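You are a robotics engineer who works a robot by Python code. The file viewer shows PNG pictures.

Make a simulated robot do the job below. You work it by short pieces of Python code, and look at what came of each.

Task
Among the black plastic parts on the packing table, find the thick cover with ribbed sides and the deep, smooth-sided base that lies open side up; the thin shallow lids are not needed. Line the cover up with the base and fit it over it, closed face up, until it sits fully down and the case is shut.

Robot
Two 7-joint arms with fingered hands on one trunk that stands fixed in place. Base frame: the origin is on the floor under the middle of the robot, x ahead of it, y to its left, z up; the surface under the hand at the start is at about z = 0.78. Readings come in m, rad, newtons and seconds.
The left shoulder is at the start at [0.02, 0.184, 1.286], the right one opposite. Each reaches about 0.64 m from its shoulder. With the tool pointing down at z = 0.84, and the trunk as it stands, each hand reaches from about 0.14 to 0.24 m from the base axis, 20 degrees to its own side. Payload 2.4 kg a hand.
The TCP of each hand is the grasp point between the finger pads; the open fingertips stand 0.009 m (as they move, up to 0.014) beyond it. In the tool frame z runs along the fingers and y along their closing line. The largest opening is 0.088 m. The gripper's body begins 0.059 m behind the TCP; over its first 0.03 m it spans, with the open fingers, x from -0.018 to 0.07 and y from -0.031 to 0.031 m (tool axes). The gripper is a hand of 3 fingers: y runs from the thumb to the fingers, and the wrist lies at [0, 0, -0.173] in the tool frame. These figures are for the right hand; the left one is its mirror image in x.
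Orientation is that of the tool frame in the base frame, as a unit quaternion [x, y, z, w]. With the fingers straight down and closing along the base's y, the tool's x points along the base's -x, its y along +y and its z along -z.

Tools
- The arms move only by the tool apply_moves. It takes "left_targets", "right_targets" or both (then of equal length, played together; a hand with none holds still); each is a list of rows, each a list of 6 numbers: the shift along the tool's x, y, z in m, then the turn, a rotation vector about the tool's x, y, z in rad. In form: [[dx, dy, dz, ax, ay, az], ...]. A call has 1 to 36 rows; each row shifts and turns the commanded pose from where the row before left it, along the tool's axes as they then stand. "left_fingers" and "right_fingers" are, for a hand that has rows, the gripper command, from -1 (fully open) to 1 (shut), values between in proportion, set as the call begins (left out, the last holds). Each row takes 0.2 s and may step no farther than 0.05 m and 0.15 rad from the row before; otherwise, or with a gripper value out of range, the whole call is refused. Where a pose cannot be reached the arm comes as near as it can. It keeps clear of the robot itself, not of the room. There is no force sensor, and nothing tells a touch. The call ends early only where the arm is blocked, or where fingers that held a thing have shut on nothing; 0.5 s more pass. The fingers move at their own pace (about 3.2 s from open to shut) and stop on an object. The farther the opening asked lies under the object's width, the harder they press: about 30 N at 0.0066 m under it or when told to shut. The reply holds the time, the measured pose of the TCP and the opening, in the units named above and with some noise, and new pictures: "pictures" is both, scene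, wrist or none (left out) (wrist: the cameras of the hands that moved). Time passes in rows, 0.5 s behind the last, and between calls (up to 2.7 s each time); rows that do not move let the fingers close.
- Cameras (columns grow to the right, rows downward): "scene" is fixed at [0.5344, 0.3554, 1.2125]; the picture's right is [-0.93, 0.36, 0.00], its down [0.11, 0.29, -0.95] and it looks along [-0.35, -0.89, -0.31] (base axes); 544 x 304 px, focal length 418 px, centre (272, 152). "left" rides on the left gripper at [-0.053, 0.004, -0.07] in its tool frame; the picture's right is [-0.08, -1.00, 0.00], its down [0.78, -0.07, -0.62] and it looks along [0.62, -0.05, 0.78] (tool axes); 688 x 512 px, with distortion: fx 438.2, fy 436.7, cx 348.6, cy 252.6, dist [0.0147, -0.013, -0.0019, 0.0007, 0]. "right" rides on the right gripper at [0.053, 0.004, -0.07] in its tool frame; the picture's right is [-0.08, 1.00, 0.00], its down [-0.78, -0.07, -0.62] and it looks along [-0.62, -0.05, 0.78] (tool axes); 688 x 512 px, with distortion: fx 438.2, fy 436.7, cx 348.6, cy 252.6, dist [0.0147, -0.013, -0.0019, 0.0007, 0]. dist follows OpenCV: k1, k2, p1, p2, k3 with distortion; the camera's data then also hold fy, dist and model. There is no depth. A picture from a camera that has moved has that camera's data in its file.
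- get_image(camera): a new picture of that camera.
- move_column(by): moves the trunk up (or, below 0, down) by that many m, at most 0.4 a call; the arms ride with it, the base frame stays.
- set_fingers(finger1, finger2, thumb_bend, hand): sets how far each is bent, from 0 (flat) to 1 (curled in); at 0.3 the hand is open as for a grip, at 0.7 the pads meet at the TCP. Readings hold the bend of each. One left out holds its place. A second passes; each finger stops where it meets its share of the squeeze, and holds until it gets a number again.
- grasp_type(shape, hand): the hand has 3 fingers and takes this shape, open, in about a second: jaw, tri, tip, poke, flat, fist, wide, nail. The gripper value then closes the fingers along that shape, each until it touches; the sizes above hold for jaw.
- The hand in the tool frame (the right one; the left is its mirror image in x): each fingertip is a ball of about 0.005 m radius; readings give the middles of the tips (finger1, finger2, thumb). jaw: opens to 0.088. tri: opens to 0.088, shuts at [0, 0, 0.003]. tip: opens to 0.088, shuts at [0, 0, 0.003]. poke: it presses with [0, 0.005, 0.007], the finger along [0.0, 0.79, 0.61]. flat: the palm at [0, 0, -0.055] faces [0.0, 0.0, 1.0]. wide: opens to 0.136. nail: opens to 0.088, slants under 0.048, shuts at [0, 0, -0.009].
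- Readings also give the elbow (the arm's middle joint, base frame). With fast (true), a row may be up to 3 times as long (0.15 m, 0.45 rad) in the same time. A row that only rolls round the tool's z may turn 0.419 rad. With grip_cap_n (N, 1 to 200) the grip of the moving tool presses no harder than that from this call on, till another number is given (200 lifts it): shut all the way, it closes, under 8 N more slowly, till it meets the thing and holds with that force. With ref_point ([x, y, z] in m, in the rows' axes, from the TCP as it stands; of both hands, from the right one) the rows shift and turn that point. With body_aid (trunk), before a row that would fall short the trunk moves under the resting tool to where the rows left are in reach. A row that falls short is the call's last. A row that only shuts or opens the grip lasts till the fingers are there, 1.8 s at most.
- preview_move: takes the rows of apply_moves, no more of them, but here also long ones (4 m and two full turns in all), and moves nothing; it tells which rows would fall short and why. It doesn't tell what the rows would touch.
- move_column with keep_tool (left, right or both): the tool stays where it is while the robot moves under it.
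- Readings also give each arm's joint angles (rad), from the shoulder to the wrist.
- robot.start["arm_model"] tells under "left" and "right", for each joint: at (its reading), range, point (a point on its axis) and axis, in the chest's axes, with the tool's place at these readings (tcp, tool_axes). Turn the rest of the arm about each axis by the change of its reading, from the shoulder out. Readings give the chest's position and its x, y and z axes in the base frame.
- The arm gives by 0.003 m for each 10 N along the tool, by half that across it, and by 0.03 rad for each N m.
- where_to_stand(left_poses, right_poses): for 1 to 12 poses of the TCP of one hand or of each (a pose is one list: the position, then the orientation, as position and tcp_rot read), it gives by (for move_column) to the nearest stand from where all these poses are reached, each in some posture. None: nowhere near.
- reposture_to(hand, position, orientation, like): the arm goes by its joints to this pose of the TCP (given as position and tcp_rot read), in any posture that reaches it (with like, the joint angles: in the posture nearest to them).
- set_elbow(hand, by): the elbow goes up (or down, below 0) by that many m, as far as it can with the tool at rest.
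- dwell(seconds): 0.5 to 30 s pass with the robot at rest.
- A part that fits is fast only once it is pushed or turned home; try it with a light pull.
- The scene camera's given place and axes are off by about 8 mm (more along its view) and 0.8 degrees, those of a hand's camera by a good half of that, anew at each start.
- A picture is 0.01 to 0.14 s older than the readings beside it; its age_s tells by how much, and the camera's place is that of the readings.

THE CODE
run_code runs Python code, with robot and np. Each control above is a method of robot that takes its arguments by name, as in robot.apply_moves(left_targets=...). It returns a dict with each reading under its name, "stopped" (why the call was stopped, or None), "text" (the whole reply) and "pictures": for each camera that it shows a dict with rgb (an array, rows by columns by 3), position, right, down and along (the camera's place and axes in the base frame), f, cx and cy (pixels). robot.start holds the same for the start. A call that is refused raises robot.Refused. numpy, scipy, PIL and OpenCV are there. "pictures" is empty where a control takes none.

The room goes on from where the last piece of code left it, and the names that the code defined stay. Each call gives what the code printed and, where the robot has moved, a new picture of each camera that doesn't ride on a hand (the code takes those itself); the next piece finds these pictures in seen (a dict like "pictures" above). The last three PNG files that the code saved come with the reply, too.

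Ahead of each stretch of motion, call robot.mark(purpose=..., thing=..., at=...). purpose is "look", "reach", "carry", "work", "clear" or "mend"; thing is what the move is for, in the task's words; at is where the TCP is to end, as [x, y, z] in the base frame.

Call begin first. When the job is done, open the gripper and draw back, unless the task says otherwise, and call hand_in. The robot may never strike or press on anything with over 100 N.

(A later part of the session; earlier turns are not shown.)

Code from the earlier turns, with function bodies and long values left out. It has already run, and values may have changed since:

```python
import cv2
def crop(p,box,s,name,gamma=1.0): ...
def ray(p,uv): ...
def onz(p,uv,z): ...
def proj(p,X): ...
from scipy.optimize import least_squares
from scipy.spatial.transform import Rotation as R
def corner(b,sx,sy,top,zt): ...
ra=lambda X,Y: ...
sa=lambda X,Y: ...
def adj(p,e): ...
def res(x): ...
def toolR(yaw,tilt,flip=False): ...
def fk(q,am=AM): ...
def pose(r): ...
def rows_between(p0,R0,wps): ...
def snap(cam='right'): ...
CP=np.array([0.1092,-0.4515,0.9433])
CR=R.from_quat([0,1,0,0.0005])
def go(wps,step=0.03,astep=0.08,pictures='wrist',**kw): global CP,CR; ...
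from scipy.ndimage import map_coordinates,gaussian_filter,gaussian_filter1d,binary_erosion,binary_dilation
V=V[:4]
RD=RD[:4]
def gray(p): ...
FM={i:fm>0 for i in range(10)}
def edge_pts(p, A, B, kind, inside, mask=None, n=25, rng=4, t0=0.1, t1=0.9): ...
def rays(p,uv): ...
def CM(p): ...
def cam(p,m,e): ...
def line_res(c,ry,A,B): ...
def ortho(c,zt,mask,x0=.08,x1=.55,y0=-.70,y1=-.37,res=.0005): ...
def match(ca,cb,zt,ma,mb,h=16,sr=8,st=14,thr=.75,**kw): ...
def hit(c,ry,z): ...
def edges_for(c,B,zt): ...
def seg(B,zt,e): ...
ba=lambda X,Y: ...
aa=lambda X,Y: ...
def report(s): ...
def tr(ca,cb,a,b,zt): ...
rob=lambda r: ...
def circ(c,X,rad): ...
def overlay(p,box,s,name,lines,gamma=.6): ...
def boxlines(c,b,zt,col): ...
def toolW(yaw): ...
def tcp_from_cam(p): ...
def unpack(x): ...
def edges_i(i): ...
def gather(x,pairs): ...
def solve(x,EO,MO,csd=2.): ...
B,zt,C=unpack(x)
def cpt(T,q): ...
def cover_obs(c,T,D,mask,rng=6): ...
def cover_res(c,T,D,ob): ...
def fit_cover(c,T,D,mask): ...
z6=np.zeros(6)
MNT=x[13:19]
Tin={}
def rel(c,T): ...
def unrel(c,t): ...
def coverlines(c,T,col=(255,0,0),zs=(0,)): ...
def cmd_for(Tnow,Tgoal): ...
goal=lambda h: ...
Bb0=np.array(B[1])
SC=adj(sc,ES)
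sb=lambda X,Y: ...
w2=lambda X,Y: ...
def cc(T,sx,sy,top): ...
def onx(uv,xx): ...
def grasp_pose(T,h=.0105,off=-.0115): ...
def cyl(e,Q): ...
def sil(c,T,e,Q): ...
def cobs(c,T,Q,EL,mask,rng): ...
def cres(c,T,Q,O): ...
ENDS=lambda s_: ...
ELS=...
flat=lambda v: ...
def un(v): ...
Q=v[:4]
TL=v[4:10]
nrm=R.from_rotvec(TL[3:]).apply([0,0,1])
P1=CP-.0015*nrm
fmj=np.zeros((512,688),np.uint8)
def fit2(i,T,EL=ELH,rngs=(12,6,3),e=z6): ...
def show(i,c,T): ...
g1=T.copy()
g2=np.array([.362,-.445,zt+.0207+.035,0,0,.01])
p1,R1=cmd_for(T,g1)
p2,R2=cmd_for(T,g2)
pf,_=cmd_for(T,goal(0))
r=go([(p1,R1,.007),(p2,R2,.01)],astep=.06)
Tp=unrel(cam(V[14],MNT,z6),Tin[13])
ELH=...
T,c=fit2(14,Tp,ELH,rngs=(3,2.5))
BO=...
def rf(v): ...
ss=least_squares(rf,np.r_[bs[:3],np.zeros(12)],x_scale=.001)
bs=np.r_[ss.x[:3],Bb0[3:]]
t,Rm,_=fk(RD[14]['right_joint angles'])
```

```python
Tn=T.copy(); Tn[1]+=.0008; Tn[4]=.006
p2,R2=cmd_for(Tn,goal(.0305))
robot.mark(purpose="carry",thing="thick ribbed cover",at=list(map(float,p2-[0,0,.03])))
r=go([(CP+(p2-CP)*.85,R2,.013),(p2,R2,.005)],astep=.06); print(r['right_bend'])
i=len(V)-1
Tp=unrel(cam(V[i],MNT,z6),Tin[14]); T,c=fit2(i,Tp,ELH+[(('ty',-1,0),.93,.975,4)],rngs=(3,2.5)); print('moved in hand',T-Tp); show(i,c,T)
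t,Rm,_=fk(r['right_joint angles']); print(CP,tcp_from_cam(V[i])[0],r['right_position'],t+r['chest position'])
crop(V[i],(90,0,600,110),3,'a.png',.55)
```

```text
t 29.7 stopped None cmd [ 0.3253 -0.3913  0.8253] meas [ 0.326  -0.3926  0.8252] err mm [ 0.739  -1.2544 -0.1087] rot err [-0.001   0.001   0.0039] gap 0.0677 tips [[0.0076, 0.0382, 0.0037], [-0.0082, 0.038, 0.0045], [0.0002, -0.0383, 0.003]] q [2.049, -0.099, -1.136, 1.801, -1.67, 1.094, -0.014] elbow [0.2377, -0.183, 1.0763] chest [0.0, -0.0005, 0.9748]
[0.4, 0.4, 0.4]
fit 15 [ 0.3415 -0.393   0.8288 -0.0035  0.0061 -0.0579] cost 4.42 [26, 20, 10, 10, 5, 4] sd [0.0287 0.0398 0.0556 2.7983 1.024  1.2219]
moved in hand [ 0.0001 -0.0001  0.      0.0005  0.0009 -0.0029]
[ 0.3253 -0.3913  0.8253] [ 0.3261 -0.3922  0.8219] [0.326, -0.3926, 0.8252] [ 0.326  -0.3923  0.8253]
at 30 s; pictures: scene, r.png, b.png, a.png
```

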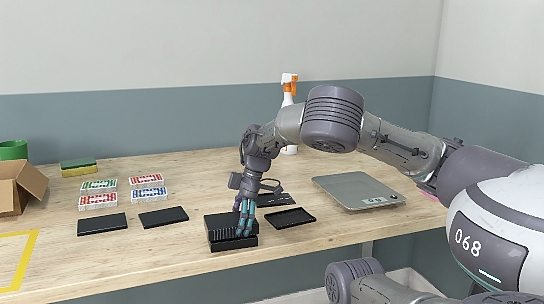

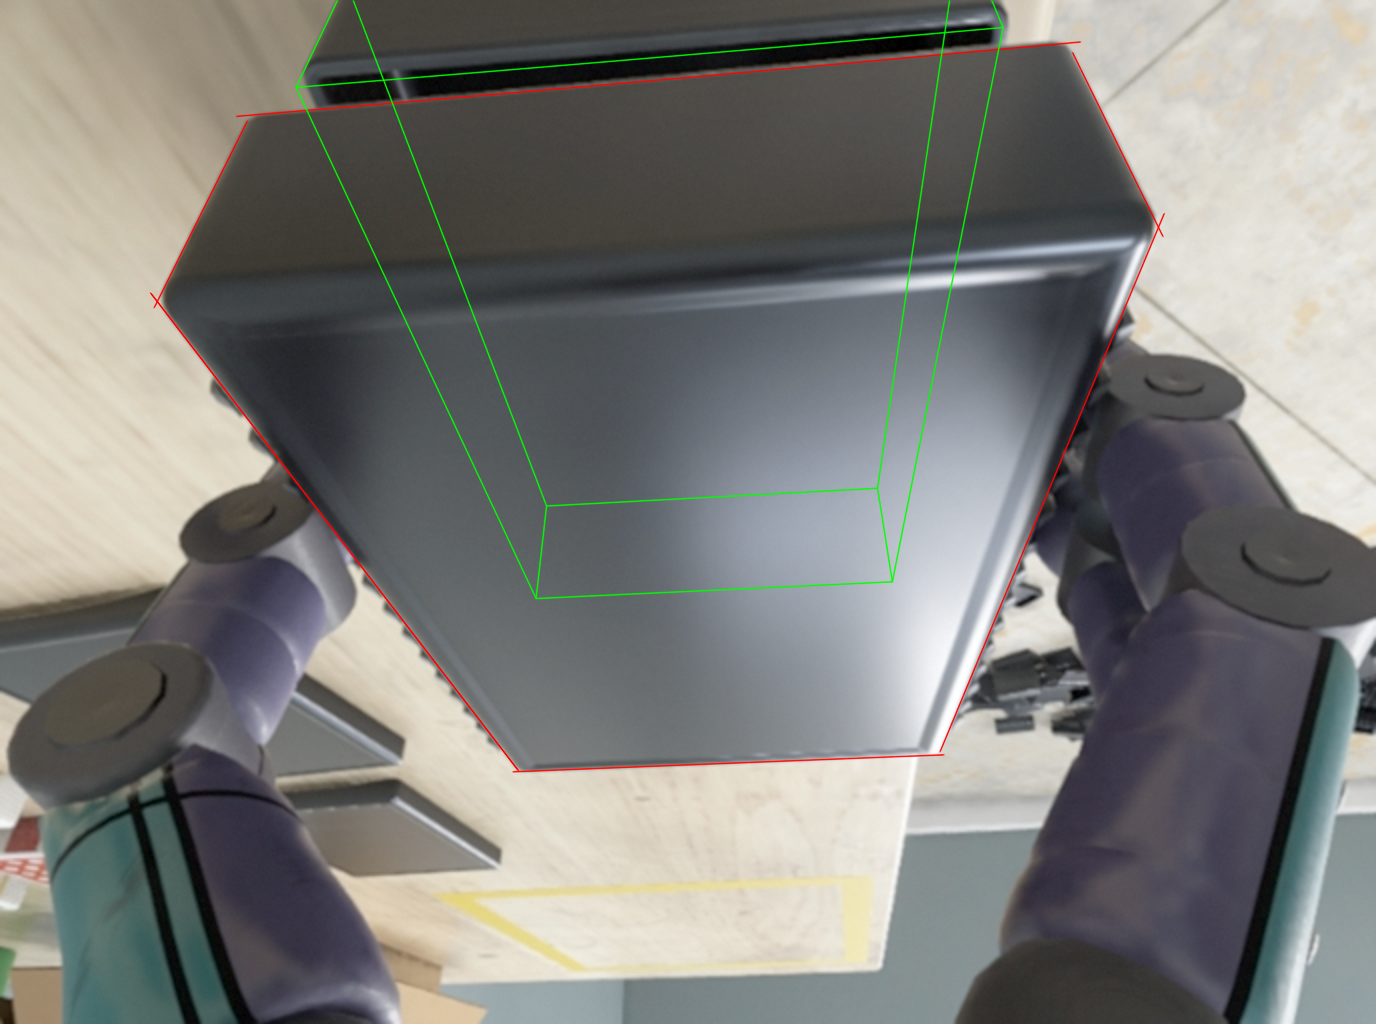

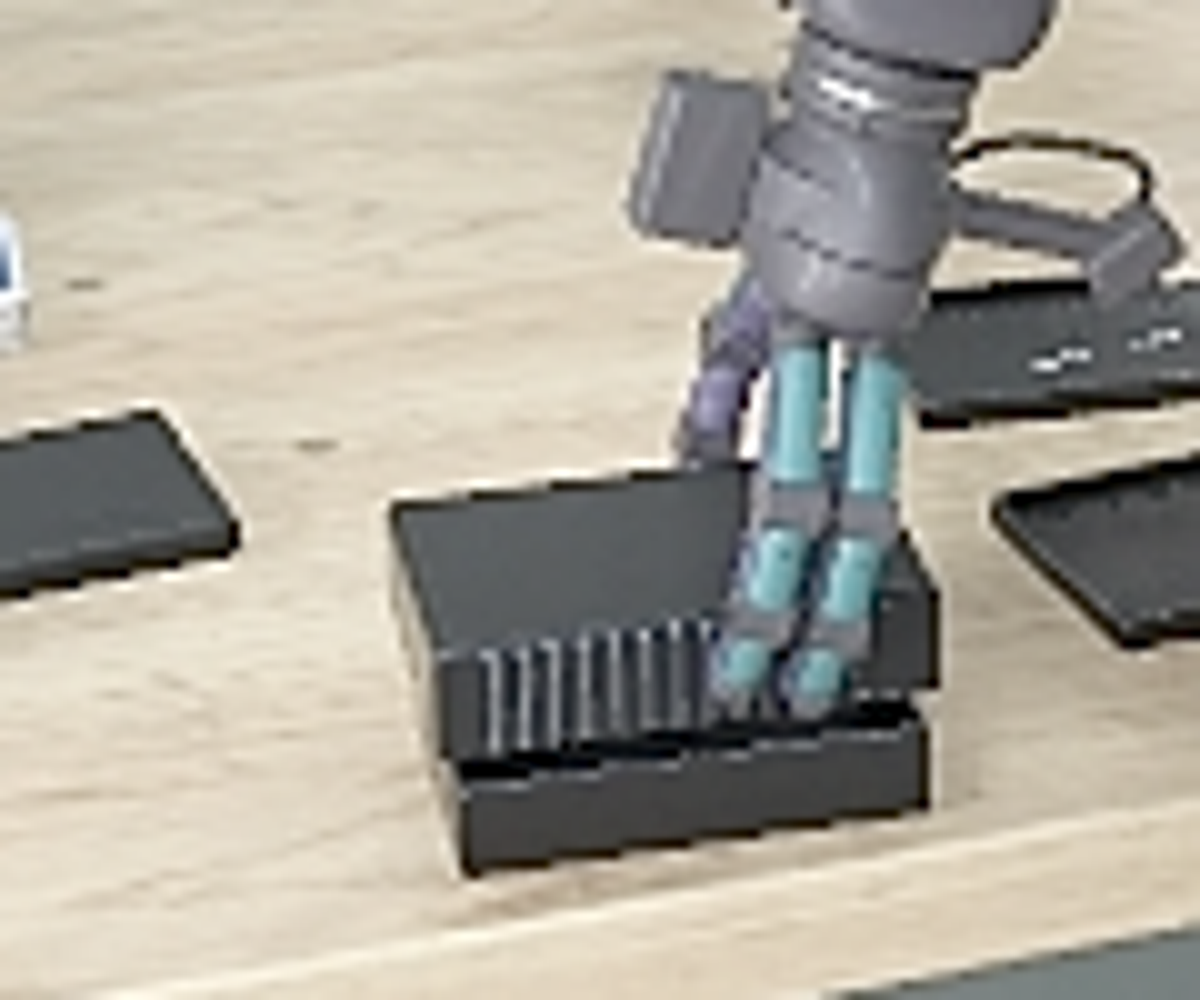

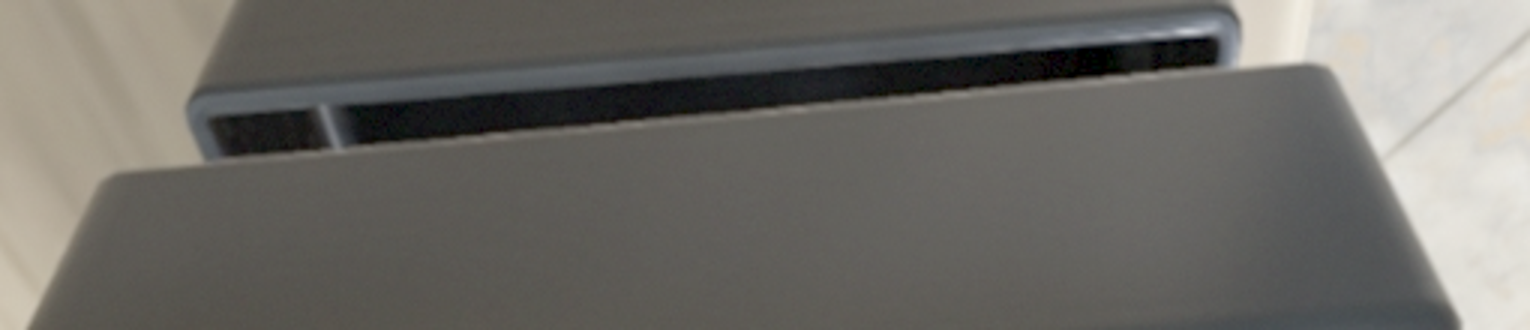

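```python
def base_fit(i,c,b0):
    b=np.array(b0)
    def lines(b):
        out=[]
        A,Bb=seg([b],zt,(0,(-1,-1,1),(-1,1,1),'',.0012)); out.append((A,Bb,corner(b,0,0,1,zt),.2,.9,25))
        for sy in(-1,1):
            rr=.0018; A,Bb=seg([b],zt,(0,(-1,sy,0),(-1,sy,1),'',rr)); n=np.cross(A-c['position'],Bb-A); n/=np.linalg.norm(n); n*=np.sign(n[1])*sy
            out.append((A+n*rr,Bb+n*rr,corner(b,0,0,1,zt),.3,.92,16))
        return out
    for rng in (7,3):
        O=[edge_pts(c,A,Bb,'sil',ins,None,n=n,rng=rng,t0=t0,t1=t1) for A,Bb,ins,t0,t1,n in lines(b)]
        def rf(v):
            bb=np.r_[v[:3],b0[3],v[3],b0[5]]
            return np.concatenate([rob(line_res(c,rays(c,o),l[0],l[1])/.4) for o,l in zip(O,lines(bb)) if len(o)]+[[(v[3]-b0[4])/.01]])
        ss=least_squares(rf,np.r_[b[:3],b[4]],x_scale=.001); b[:3]=ss.x[:3]; b[4]=ss.x[3]
    return b,[len(o) for o in O],ss.cost
for dz_ in (.0014,.0024,.0034):
    c=cam(V[15],MNT,np.r_[0,0,dz_,0,0,0]); T=unrel(c,Tin[15]); b,n,co=base_fit(15,c,bs)
    print(dz_,'base',b,n,round(co,2),'cover-base',(T[:2]-b[:2])*1e3,T[5]-b[2],'gap',(T[2]-.0207-zt-.0203)*1e3)
# scene camera: left and right outlines of cover and base
sims=np.mean([snap('scene')['rgb'].astype(float) for _ in range(6)],0); S=dict(SC); S['rgb']=sims
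c=cam(V[15],MNT,np.r_[0,0,.0024,0,0,0]); T=unrel(c,Tin[15]); b,_,_=base_fit(15,c,bs)
overlay(S,(198,205,266,257),20,'b.png',coverlines(S,T,zs=(.0019,-.0207))+boxlines(S,b,zt,(0,255,0)),.6)
overlay(V[15],(90,0,600,110),3,'a.png',boxlines(c,b,zt,(0,255,0)),.55)
```

```text
0.0014 base [ 0.3397 -0.3942 -0.0653  0.094   0.0627  0.0203] [25, 13, 0] 0.82 cover-base [1.7569 1.1734] 0.007476884841537773 gap 9.433893571936899
0.0024 base [ 0.3402 -0.3947 -0.0655  0.094   0.0627  0.0203] [25, 13, 0] 0.95 cover-base [1.2826 1.7023] 0.007672807506923715 gap 10.4338935719369
0.0034 base [ 0.3407 -0.394  -0.065   0.094   0.0651  0.0203] [25, 13, 1] 0.88 cover-base [0.7349 1.0196] 0.007183363296870915 gap 11.4338935719369
at 30 s; pictures: b.png, a.png
```

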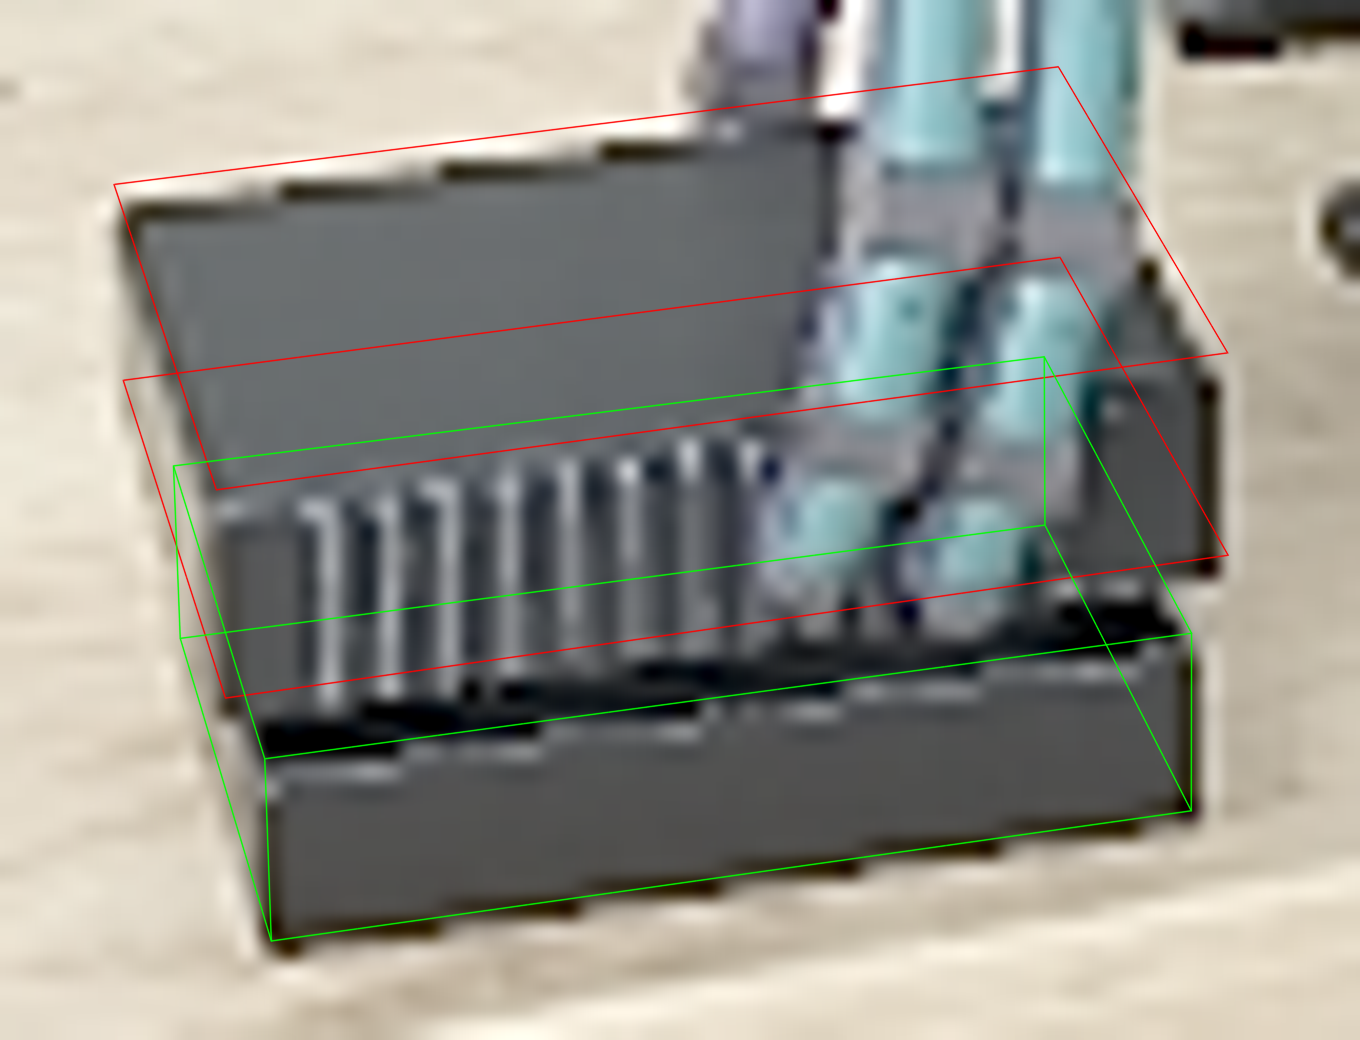

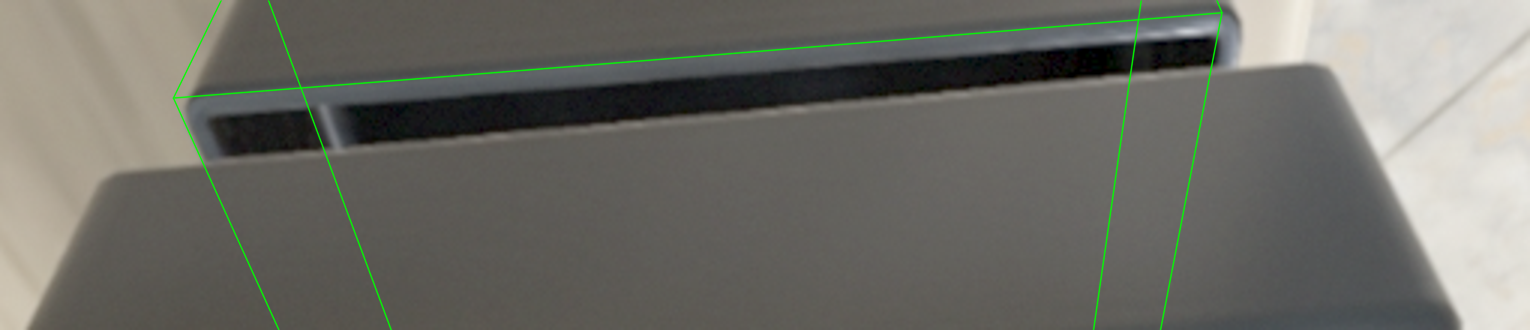

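```python
def edge1(p,u0,v0,half=4,sign=1,rows=1):
    g=gray(p); s=np.arange(-half,half+.01,.05)
    pr=np.mean([map_coordinates(g,[np.full_like(s,v0+k),u0+s],order=3) for k in np.linspace(-rows,rows,3)],0)
    return u0+s[np.argmax(sign*gaussian_filter1d(pr,8,order=1))]
def loc(b,X): d=X[:2]-b[:2]; return np.array([np.cos(b[2])*d[0]+np.sin(b[2])*d[1],-np.sin(b[2])*d[0]+np.cos(b[2])*d[1]])*1e3
for dz_ in (.0014,.0024):
    c=cam(V[15],MNT,np.r_[0,0,dz_,0,0,0]); T=unrel(c,Tin[15]); tb=np.r_[T[:2],T[5]]
    print(dz_,[loc(tb,onz(c,(edge1(c,u,v,3,sg),v),zt+.0200)).round(2) for u,v,sg in [(154,44,-1),(161,44,-1),(495,16,1),(502,16,1)]])
# base size from the earlier close views (outlines of the upright corners)
def vert(c,b,sx,sy,t0,t1):
    rr=.0018; A,Bb=seg([b],zt,(0,(sx,sy,0),(sx,sy,1),'',rr)); n=np.cross(A-c['position'],Bb-A); n/=np.linalg.norm(n); n*=np.sign(n@(A-corner(b,0,0,0,zt)))
    o=edge_pts(c,A+n*rr,Bb+n*rr,'sil',(A+Bb)/2-n*.02,None,n=10,rng=5,t0=t0,t1=t1)
    d=rays(c,o)@CM(c).T; L=np.linalg.norm((A-c['position'])[:2]); off=(d@n)/np.linalg.norm(d[:,:2],axis=1)*L-rr
    return np.round(np.median(off)*1e3,2),n[:2].round(2)
print('v3',vert(C[3],Bb0,-1,-1,.15,.8),vert(C[3],Bb0,-1,1,.15,.8))
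print('v2',vert(C[2],Bb0,-1,-1,.25,.75),vert(C[2],Bb0,-1,1,.25,.75))
c8=cam(V[8],MNT,np.r_[0,0,.0005,0,0,0]); print('v8',vert(c8,Bb0,1,-1,.2,.85),vert(c8,Bb0,-1,-1,.12,.28))
c10=cam(V[10],MNT,z6)
g=gray(S)
for v_ in (225,227,229,231,238,240,242,244): print('right',v_,round(edge1(S,258,v_,3,1,0),2))
for v_ in (232,235,238,246,248,250): print('left',v_,g[v_,204:215].round(0))
c=cam(V[15],MNT,np.r_[0,0,.0018,0,0,0]); T=unrel(c,Tin[15]); bt=np.r_[T[:2],T[5],.095,.0633,.0203]
print('if centred: right',proj(S,cpt(T,[-.05,.034,-.01])),proj(S,corner(bt,-1,1,.5,zt)),'left',proj(S,cpt(T,[.05,.034,-.01])),proj(S,corner(bt,1,1,.5,zt)))
```

```text
0.0014 [array([-46.54, -32.29]), array([-46.43, -31.01]), array([-46.18,  30.02]), array([-46.07,  31.26])]
0.0024 [array([-46.03, -32.78]), array([-45.92, -31.49]), array([-45.66,  30.31]), array([-45.55,  31.57])]
v3 (np.float64(0.37), array([ 0.25, -0.97])) (np.float64(0.32), array([-0.69,  0.72]))
v2 (np.float64(0.21), array([-0.13, -0.99])) (np.float64(0.07), array([-0.13,  0.99]))
v8 (np.float64(1.32), array([ 0.83, -0.55])) (np.float64(-0.26), array([-0.87, -0.49]))
right 225 258.5
right 227 258.5
right 229 258.5
right 231 258.5
right 238 257.5
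right 240 257.5
right 242 257.5
right 244 257.5
left 232 [202. 215. 123. 163.  63.  32.  41.  44.  42.  23. 123.]
left 235 [197. 212. 176. 148.  84.  31.  42.  43.  43.  27. 109.]
left 238 [196. 195. 214. 126.  96.  28.  42.  42.  43.  22. 127.]
left 246 [171. 169. 176. 179. 190. 131. 102.  25.  38.  39.  39.]
left 248 [196. 196. 193. 184. 190. 188.  93.  21.  37.  38.  38.]
left 250 [196. 195. 193. 189. 187. 204. 150.  12.  34.  34.  34.]
if centred: right [[258.6428 227.7537]] [[257.0822 241.0588]] left [[208.7987 234.6948]] [[210.3686 247.7354]]
at 30 s; pictures: none, as the robot has not moved
```

```python
c15=cam(V[15],MNT,np.r_[0,0,.0014,0,0,0]); T=unrel(c15,Tin[15])
bs=np.array([.34035,-.3938,-.0645,.0953,.0635,.0203])
Tn=T.copy(); Tn[3]=-.002; Tn[4]=.005
p2,R2=cmd_for(Tn,goal(.0235))
robot.mark(purpose="carry",thing="thick ribbed cover",at=list(map(float,p2-[0,0,.0235])))
r=go([(p2,R2,.0035)],astep=.06); i=len(V)-1
def track(i,e0,ref=15,cref=None):
    cref=cref or c15; e=np.array(e0,float)
    for it in range(2):
        c=cam(V[i],MNT,e); m=match(cref,c,zt,FM[ref],FM[i],h=12,st=6,x0=.27,x1=.45,y0=-.56,y1=-.40,res=.0004,thr=.8)
        if m is None: print('no texture'); return e
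        ss=least_squares(lambda e_:np.r_[rob(tr(cref,cam(V[i],MNT,e_),m[0],m[1],zt)/.3).ravel()/np.sqrt(max(1,len(m[0])/40)),(e_-e0)/[.001,.001,.001,.0015,.0015,.0015]],e,x_scale=.001); e=ss.x
    print('track',len(m[0]),e*1e3,round(ss.cost,1)); return e
e=track(i,z6)
Tp=unrel(cam(V[i],MNT,e),Tin[15]); T,c=fit2(i,Tp,ELH[1:]+[(('ty',-1,0),.93,.975,4),(('bx',-1,0),.025,.05,5),(('bx',-1,0),.95,.975,5)],rngs=(3,2.5),e=e); print('moved in hand',T-Tp,'\noffset',(Tp-goal(.0203))*1e3); show(i,c,Tp)
print(vert(c,bs,-1,-1,.35,.8),vert(c,bs,-1,1,.7,.9))
overlay(V[i],(90,0,600,110),3,'a.png',boxlines(c,bs,zt,(0,255,0)),.55)
```

```text
t 30.4 stopped None cmd [ 0.3242 -0.392   0.819 ] meas [ 0.3244 -0.3926  0.8187] err mm [ 0.2239 -0.5745 -0.296 ] rot err [-0.0013  0.0079  0.0006] gap 0.0676 tips [[0.0076, 0.0382, 0.0037], [-0.0082, 0.038, 0.0045], [0.0002, -0.0383, 0.003]] q [2.039, -0.096, -1.127, 1.81, -1.655, 1.082, -0.021] elbow [0.2422, -0.1843, 1.0732] chest [0.0, -0.0004, 0.9748]
track 209 [-0.3833 -0.5938 -0.4335 -0.0491  0.9544  0.729 ] 12.5
fit 16 [ 0.3397 -0.394   0.8248 -0.009   0.006  -0.0684] cost 2.69 [20, 10, 10, 5, 4, 5, 5] sd [0.0257 0.0283 0.0504 2.3019 1.0397 1.1762]
moved in hand [-0.     -0.0005 -0.0001 -0.009   0.0016 -0.0006] 
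offset [-0.5854  0.2046  4.1198 -0.0407  4.3721 -3.2648]
(np.float64(0.02), array([-0.71, -0.71])) (np.float64(-0.1), array([-0.42,  0.91]))
at 30 s; pictures: scene, r.png, b.png, a.png
```

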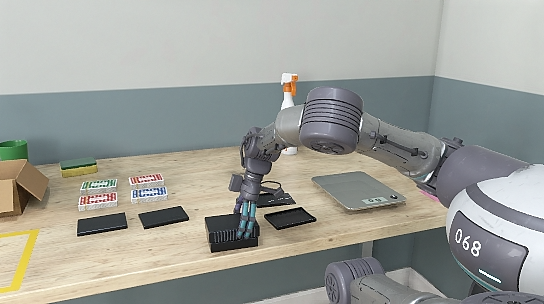

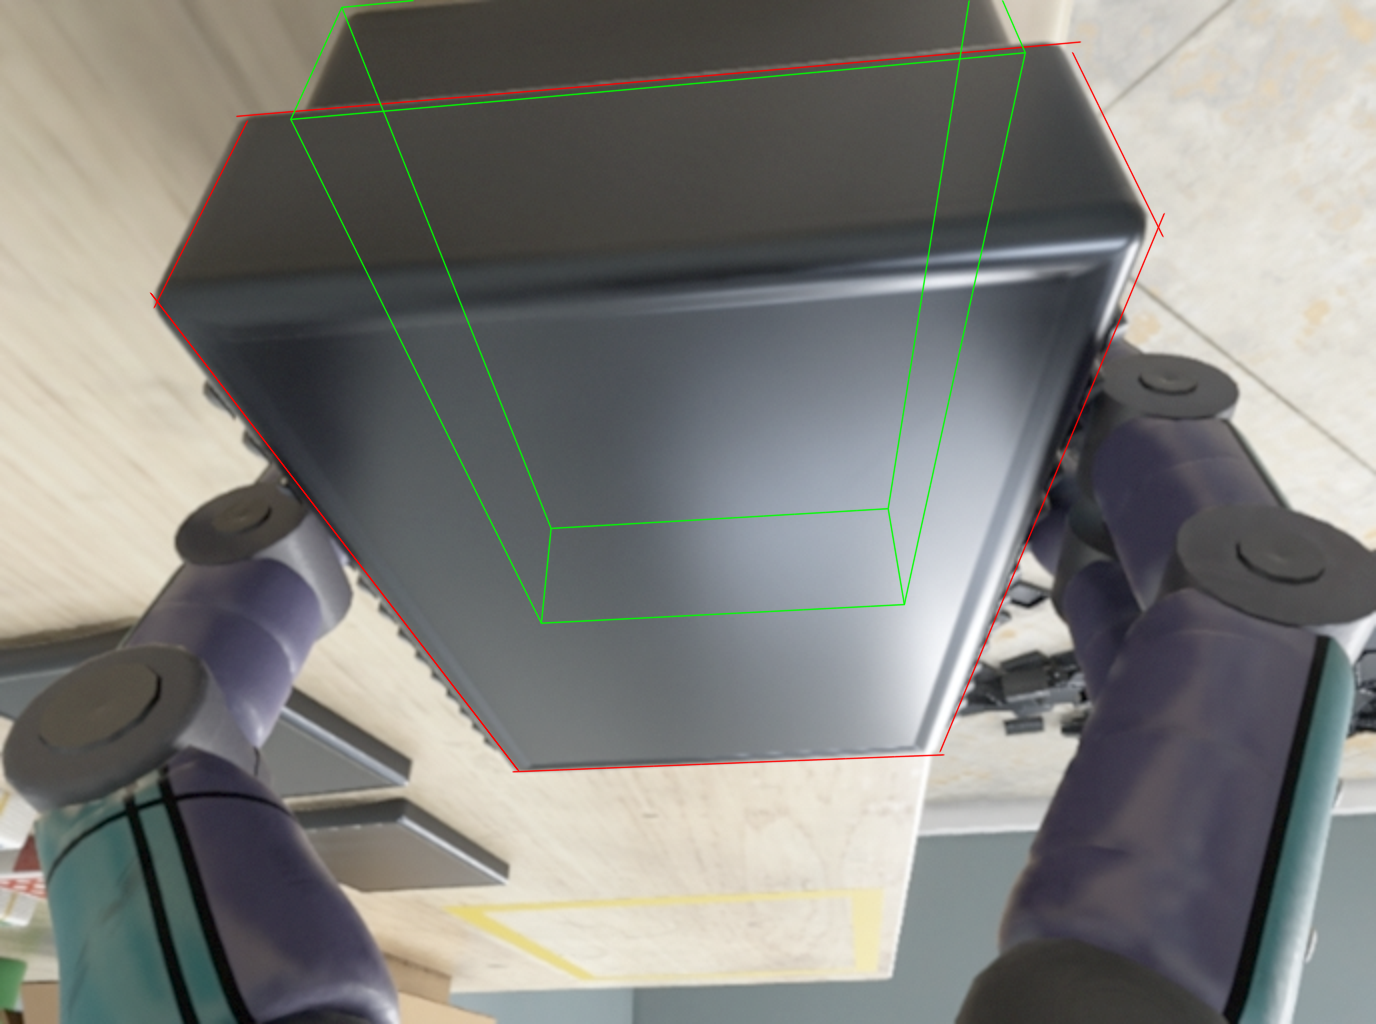

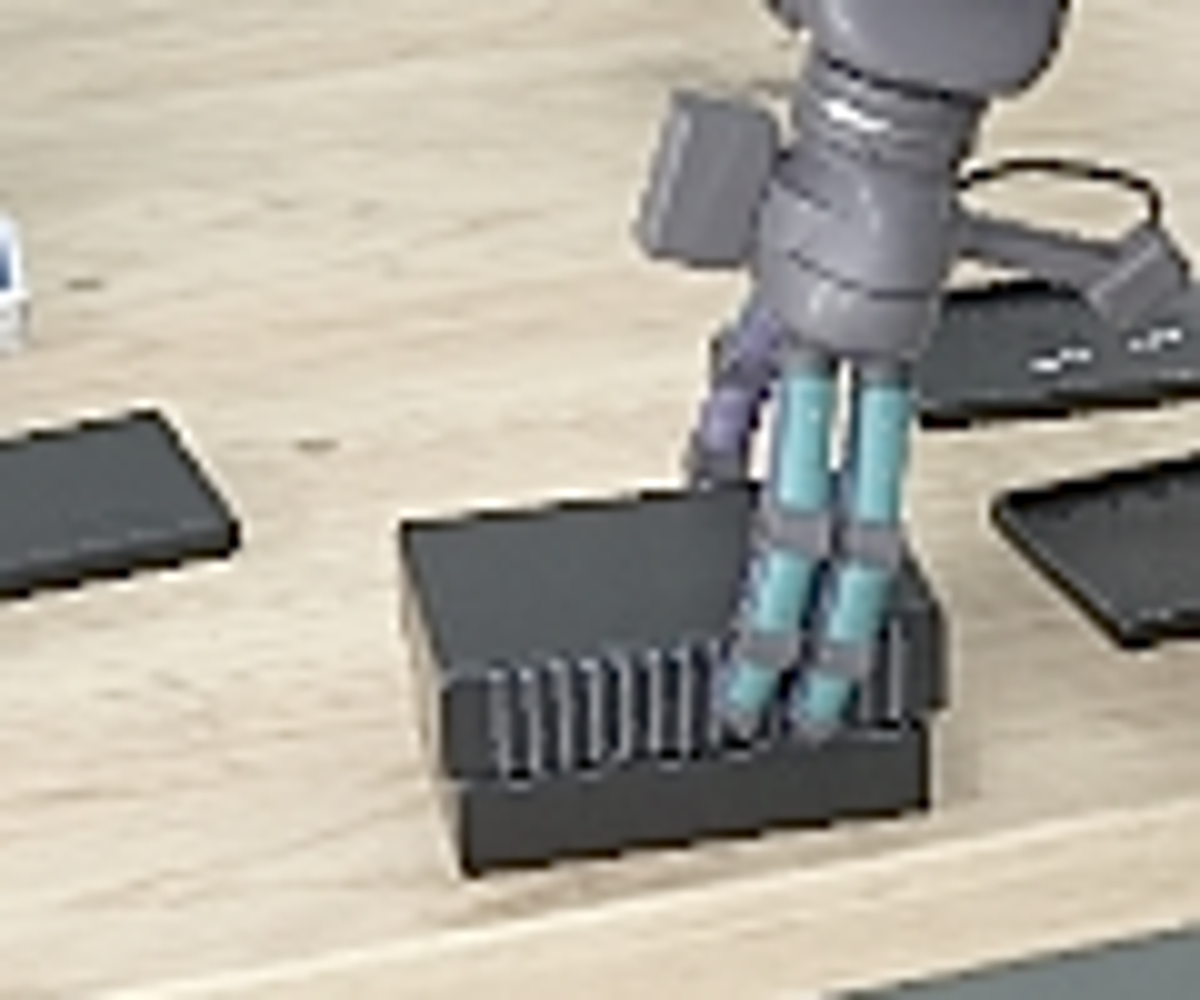

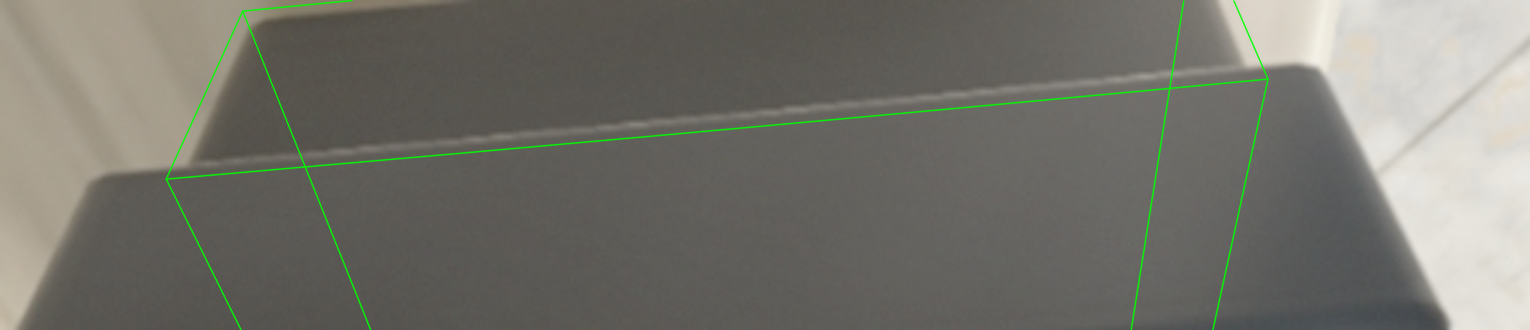

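```python
robot.mark(purpose="work",thing="fit the cover over the base",at=list(map(float,CP+[.0004,.0004,-.0245])))
R2=R.from_rotvec([.003,-.002,.002])*CR
r=go([(CP+[.0004,.0004,-.002],R2),(CP+[.0004,.0004,-.010],R2,.0027)]); i=len(V)-1
ELI=ELH[1:]+[(('ty',-1,0),.93,.975,4),(('bx',-1,0),.025,.045,5),(('bx',-1,0),.955,.975,5)]
def check(i):
    e=track(i,z6)
    Tp=unrel(cam(V[i],MNT,e),Tin[i-1]); T,c=fit2(i,Tp,ELI,rngs=(5,2.5),e=e); print('moved in hand',T-Tp,'\noffset from seated',(T-goal(0))*1e3); show(i,c,T); return T,c
T,c=check(i)
```

```text
t 31.5 stopped None cmd [ 0.3246 -0.3916  0.809 ] meas [ 0.3226 -0.3933  0.8089] err mm [-1.9761 -1.6745 -0.096 ] rot err [-0.0005 -0.0024 -0.0027] gap 0.0676 tips [[0.0076, 0.0382, 0.0037], [-0.0082, 0.038, 0.0045], [0.0002, -0.0383, 0.003]] q [2.025, -0.08, -1.103, 1.819, -1.614, 1.063, -0.058] elbow [0.2419, -0.1876, 1.0697] chest [0.0, -0.0004, 0.9748]
track 103 [-0.7295 -0.2365  0.2636  0.5429  0.6868  2.5786] 18.2
fit 17 [ 0.3389 -0.394   0.8147 -0.0068 -0.0032 -0.0686] cost 2.49 [20, 10, 10, 5, 4, 5, 5] sd [0.0259 0.0281 0.0502 2.2929 1.0508 1.1924]
moved in hand [-0.      0.      0.     -0.0002 -0.0009  0.0001] 
offset from seated [-1.4103 -0.2055 14.2001 -6.8209 -3.1605 -4.084 ]
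at 32 s; pictures: scene, r.png, b.png
```

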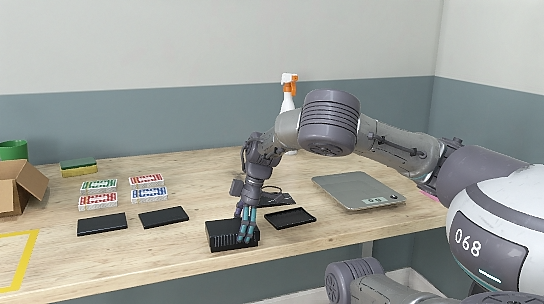

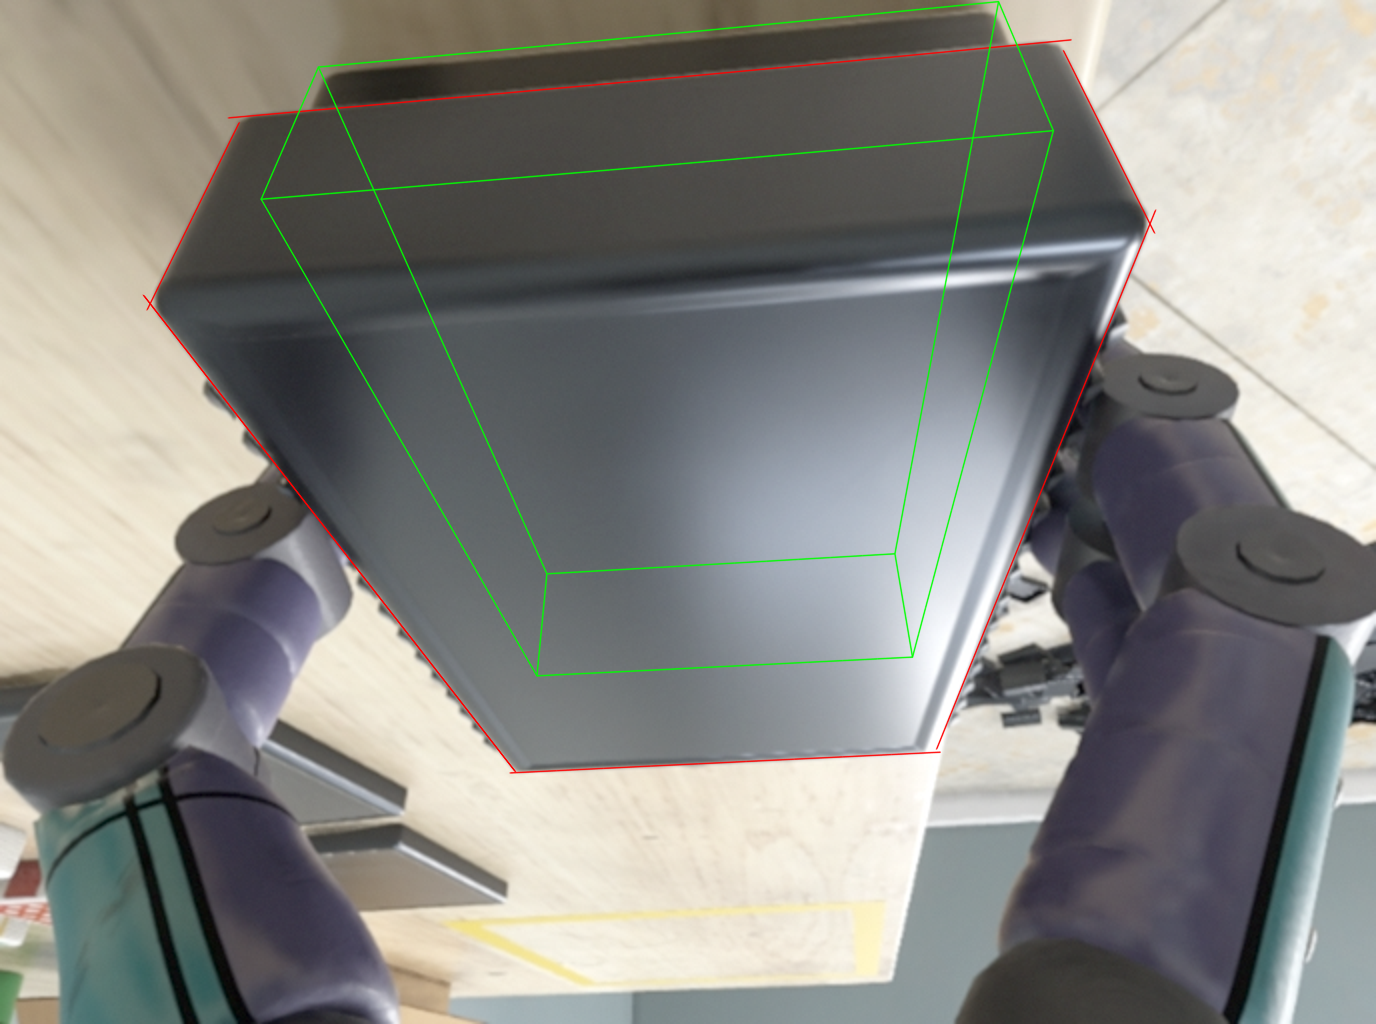

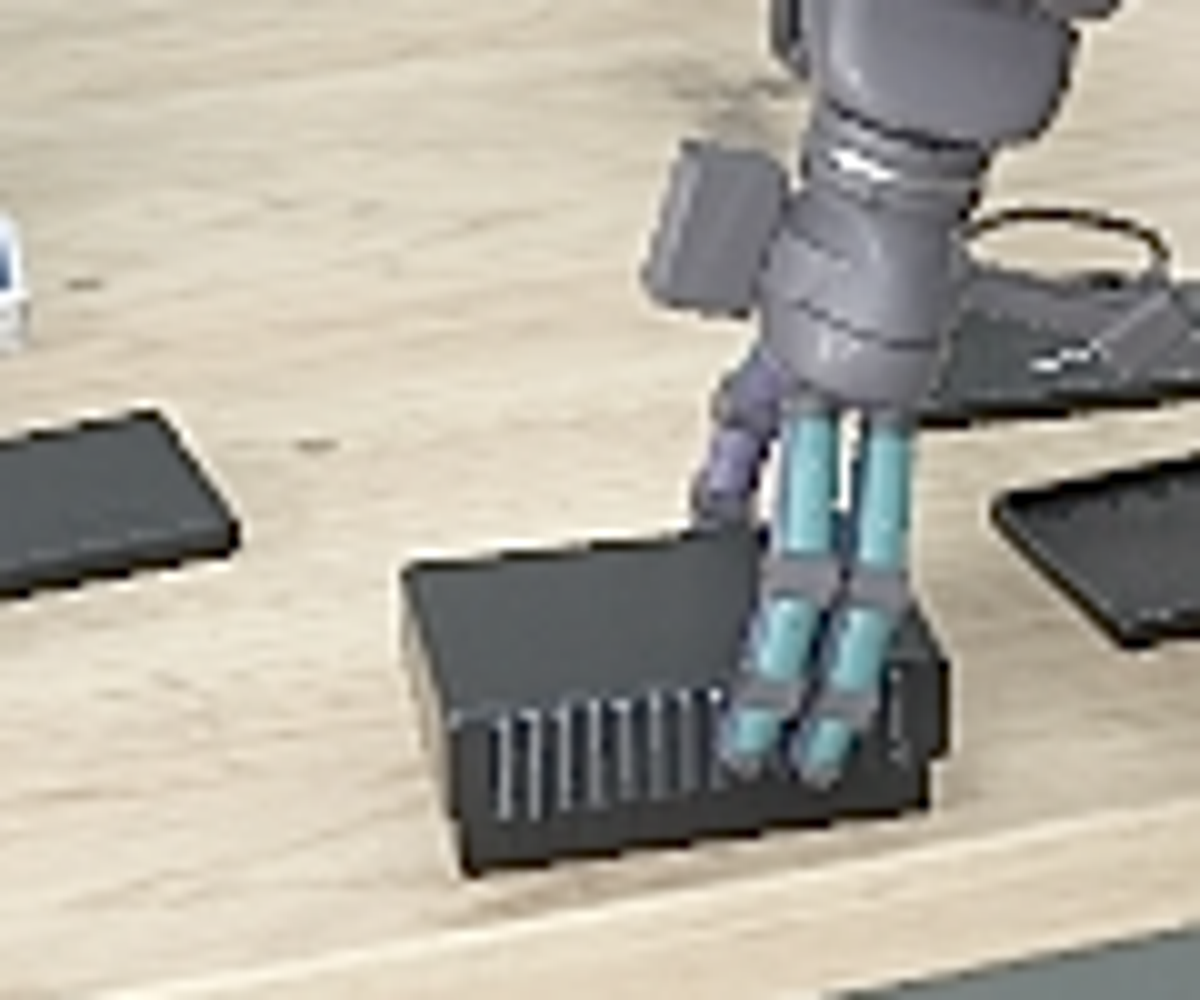

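```python
R2=R.from_rotvec([.003,.004,0])*CR
robot.mark(purpose="work",thing="press the cover fully down on the base",at=list(map(float,CP+[.0008,0,-.016])))
r=go([(CP+[.0008,0,-.012],R2,.004),(CP+[.0008,0,-.016],R2,.002)]); i=len(V)-1
T,c=check(i)
```

```text
t 33.1 stopped None cmd [ 0.3254 -0.3916  0.793 ] meas [ 0.3259 -0.3918  0.7943] err mm [ 0.5239 -0.1745  1.304 ] rot err [ 0.0007 -0.0003 -0.0021] gap 0.0673 tips [[0.0076, 0.0382, 0.0037], [-0.0082, 0.038, 0.0045], [0.0002, -0.0383, 0.003]] q [1.988, -0.065, -1.075, 1.799, -1.588, 1.042, -0.063] elbow [0.244, -0.1935, 1.0614] chest [-0.0002, -0.0002, 0.9749]
track 10 [-0.7302 -0.1329  0.0563 -0.0181  0.2917  0.5128] 2.3
fit 18 [ 0.3407 -0.3937  0.8005  0.0003  0.0038 -0.0694] cost 3.37 [20, 10, 10, 5, 4, 5, 5] sd [0.0264 0.0288 0.0498 2.293  1.0352 1.1798]
moved in hand [-0.0001 -0.      0.0006  0.0028 -0.0008  0.0001] 
offset from seated [ 0.3463  0.0922  0.0481  0.2915  3.8023 -4.8519]
at 33 s; pictures: scene, r.png, b.png
```

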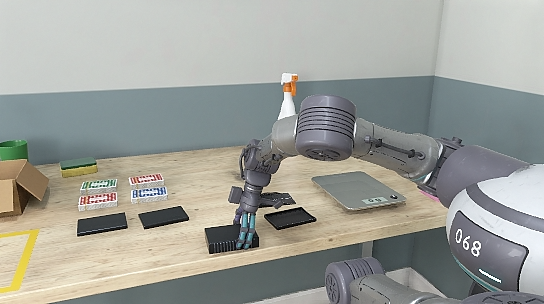

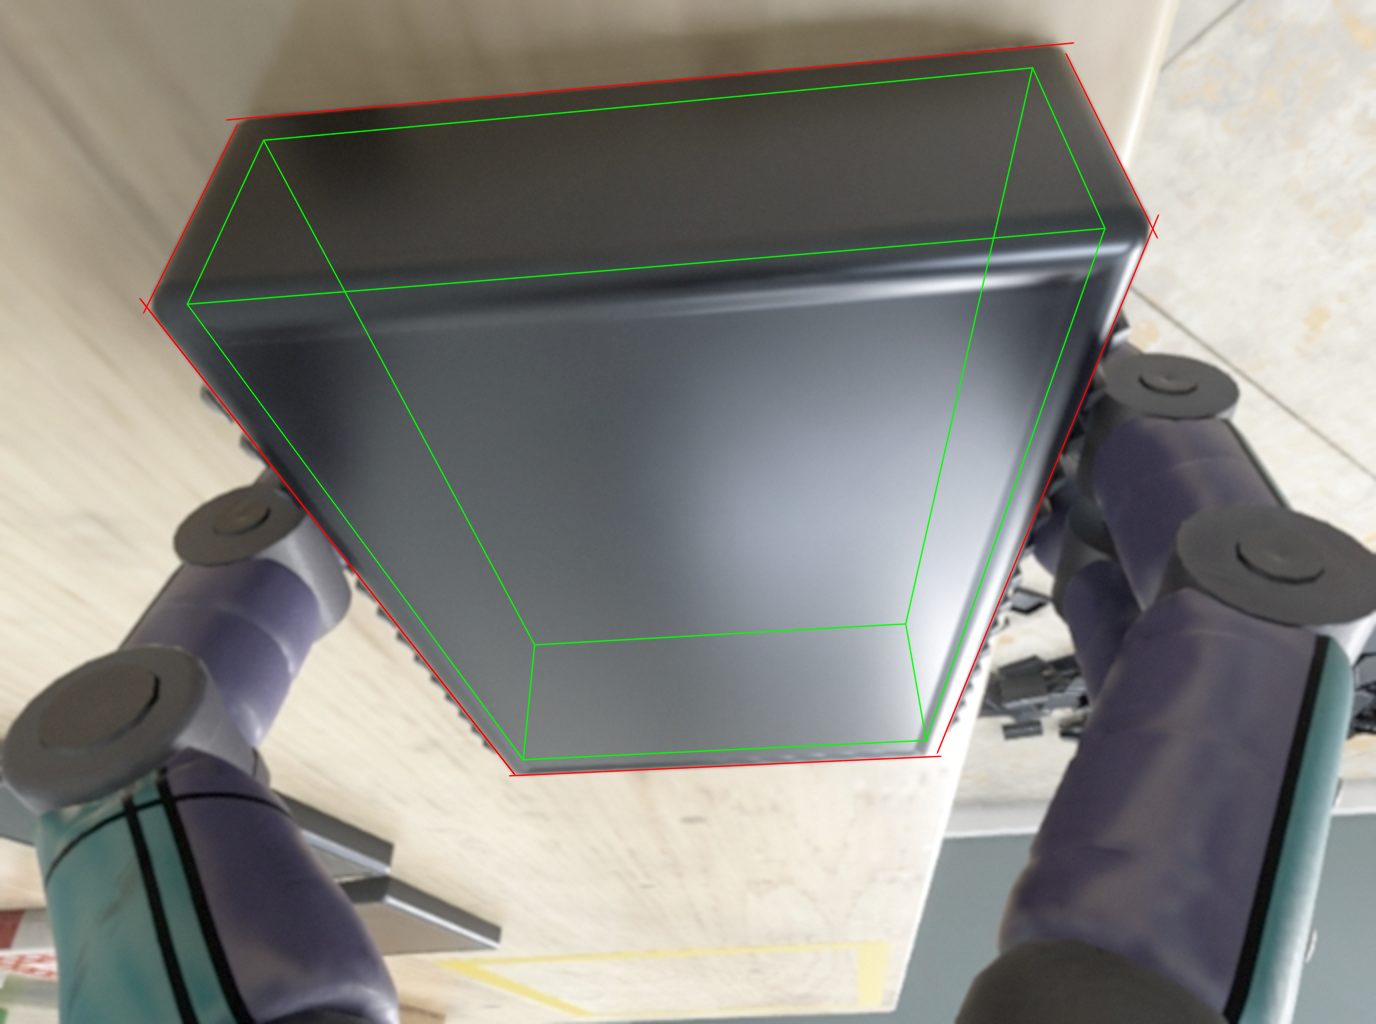

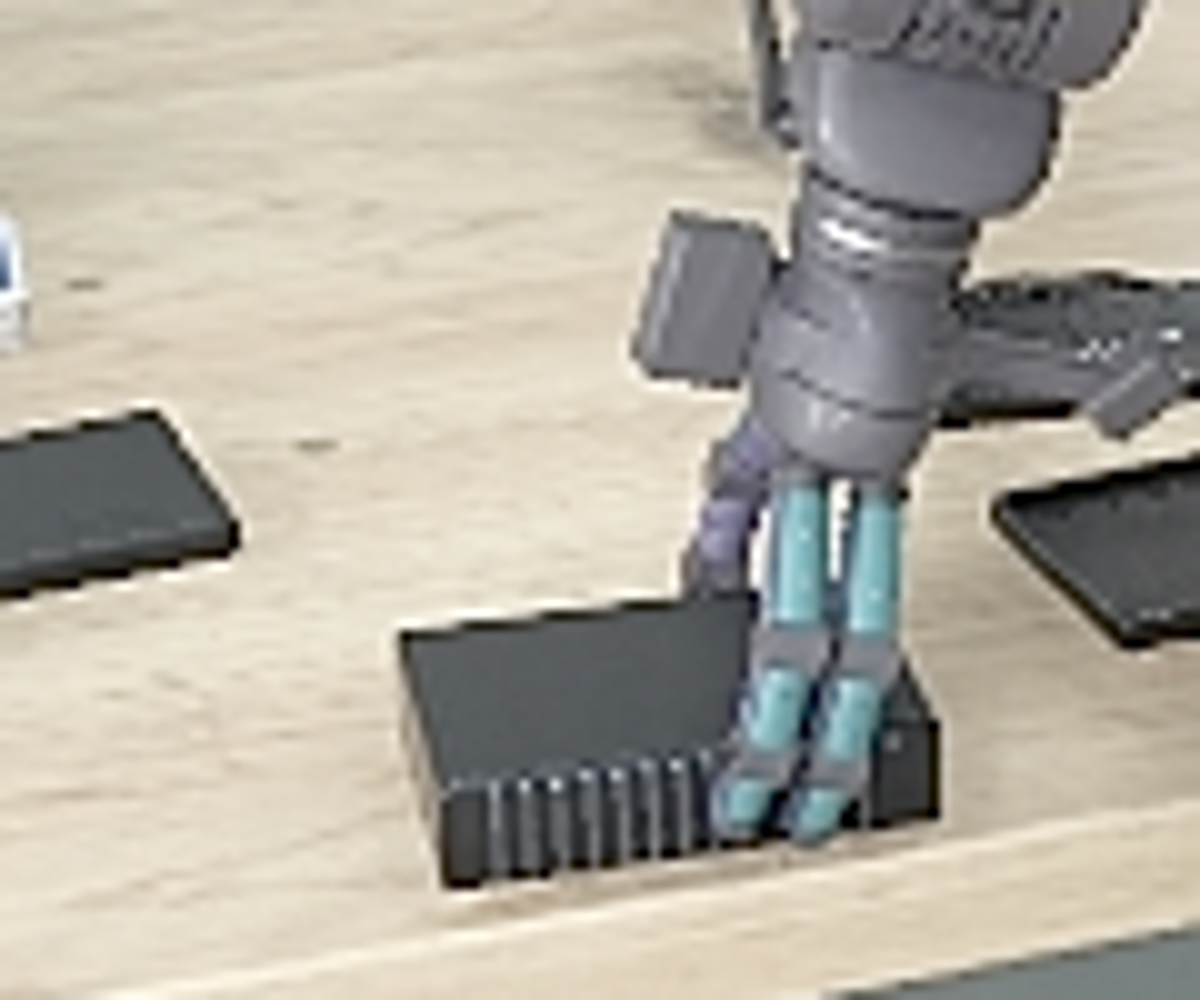

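```python
ZS=CP[2]+.0018
robot.mark(purpose="work",thing="press the cover home and try it with a light pull",at=[float(CP[0]),float(CP[1]),float(ZS+.007)])
r=go([(CP+[0,0,-.002],CR),(CP+[0,0,-.002],CR),([CP[0],CP[1],ZS+.007],CR,.004)]); i=len(V)-1
T,c=check(i)
crop(V[i],(90,0,600,110),3,'a.png',.55)
```

```text
t 34.4 stopped None cmd [ 0.3254 -0.3916  0.8018] meas [ 0.3263 -0.3915  0.8004] err mm [ 0.9239  0.1255 -1.396 ] rot err [-0.0015  0.0037 -0.0004] gap 0.0672 tips [[0.0076, 0.0382, 0.0037], [-0.0082, 0.038, 0.0045], [-0.0003, -0.0392, 0.0037]] q [2.004, -0.073, -1.089, 1.803, -1.607, 1.052, -0.051] elbow [0.2452, -0.1874, 1.0652] chest [0.0, -0.0004, 0.9748]
track 32 [-0.8879 -0.1245  0.0112  0.1773  0.5998  1.7564] 33.1
fit 19 [ 0.34   -0.3934  0.8066 -0.0055  0.0082 -0.067 ] cost 2.54 [20, 10, 10, 5, 4, 5, 5] sd [0.0258 0.0288 0.0502 2.2788 1.036  1.1694]
moved in hand [ 0.0001 -0.0002 -0.0005 -0.0047  0.0025 -0.001 ] 
offset from seated [-0.3825  0.3922  6.1242 -5.4651  8.1926 -2.5276]
at 34 s; pictures: scene, r.png, b.png, a.png
```

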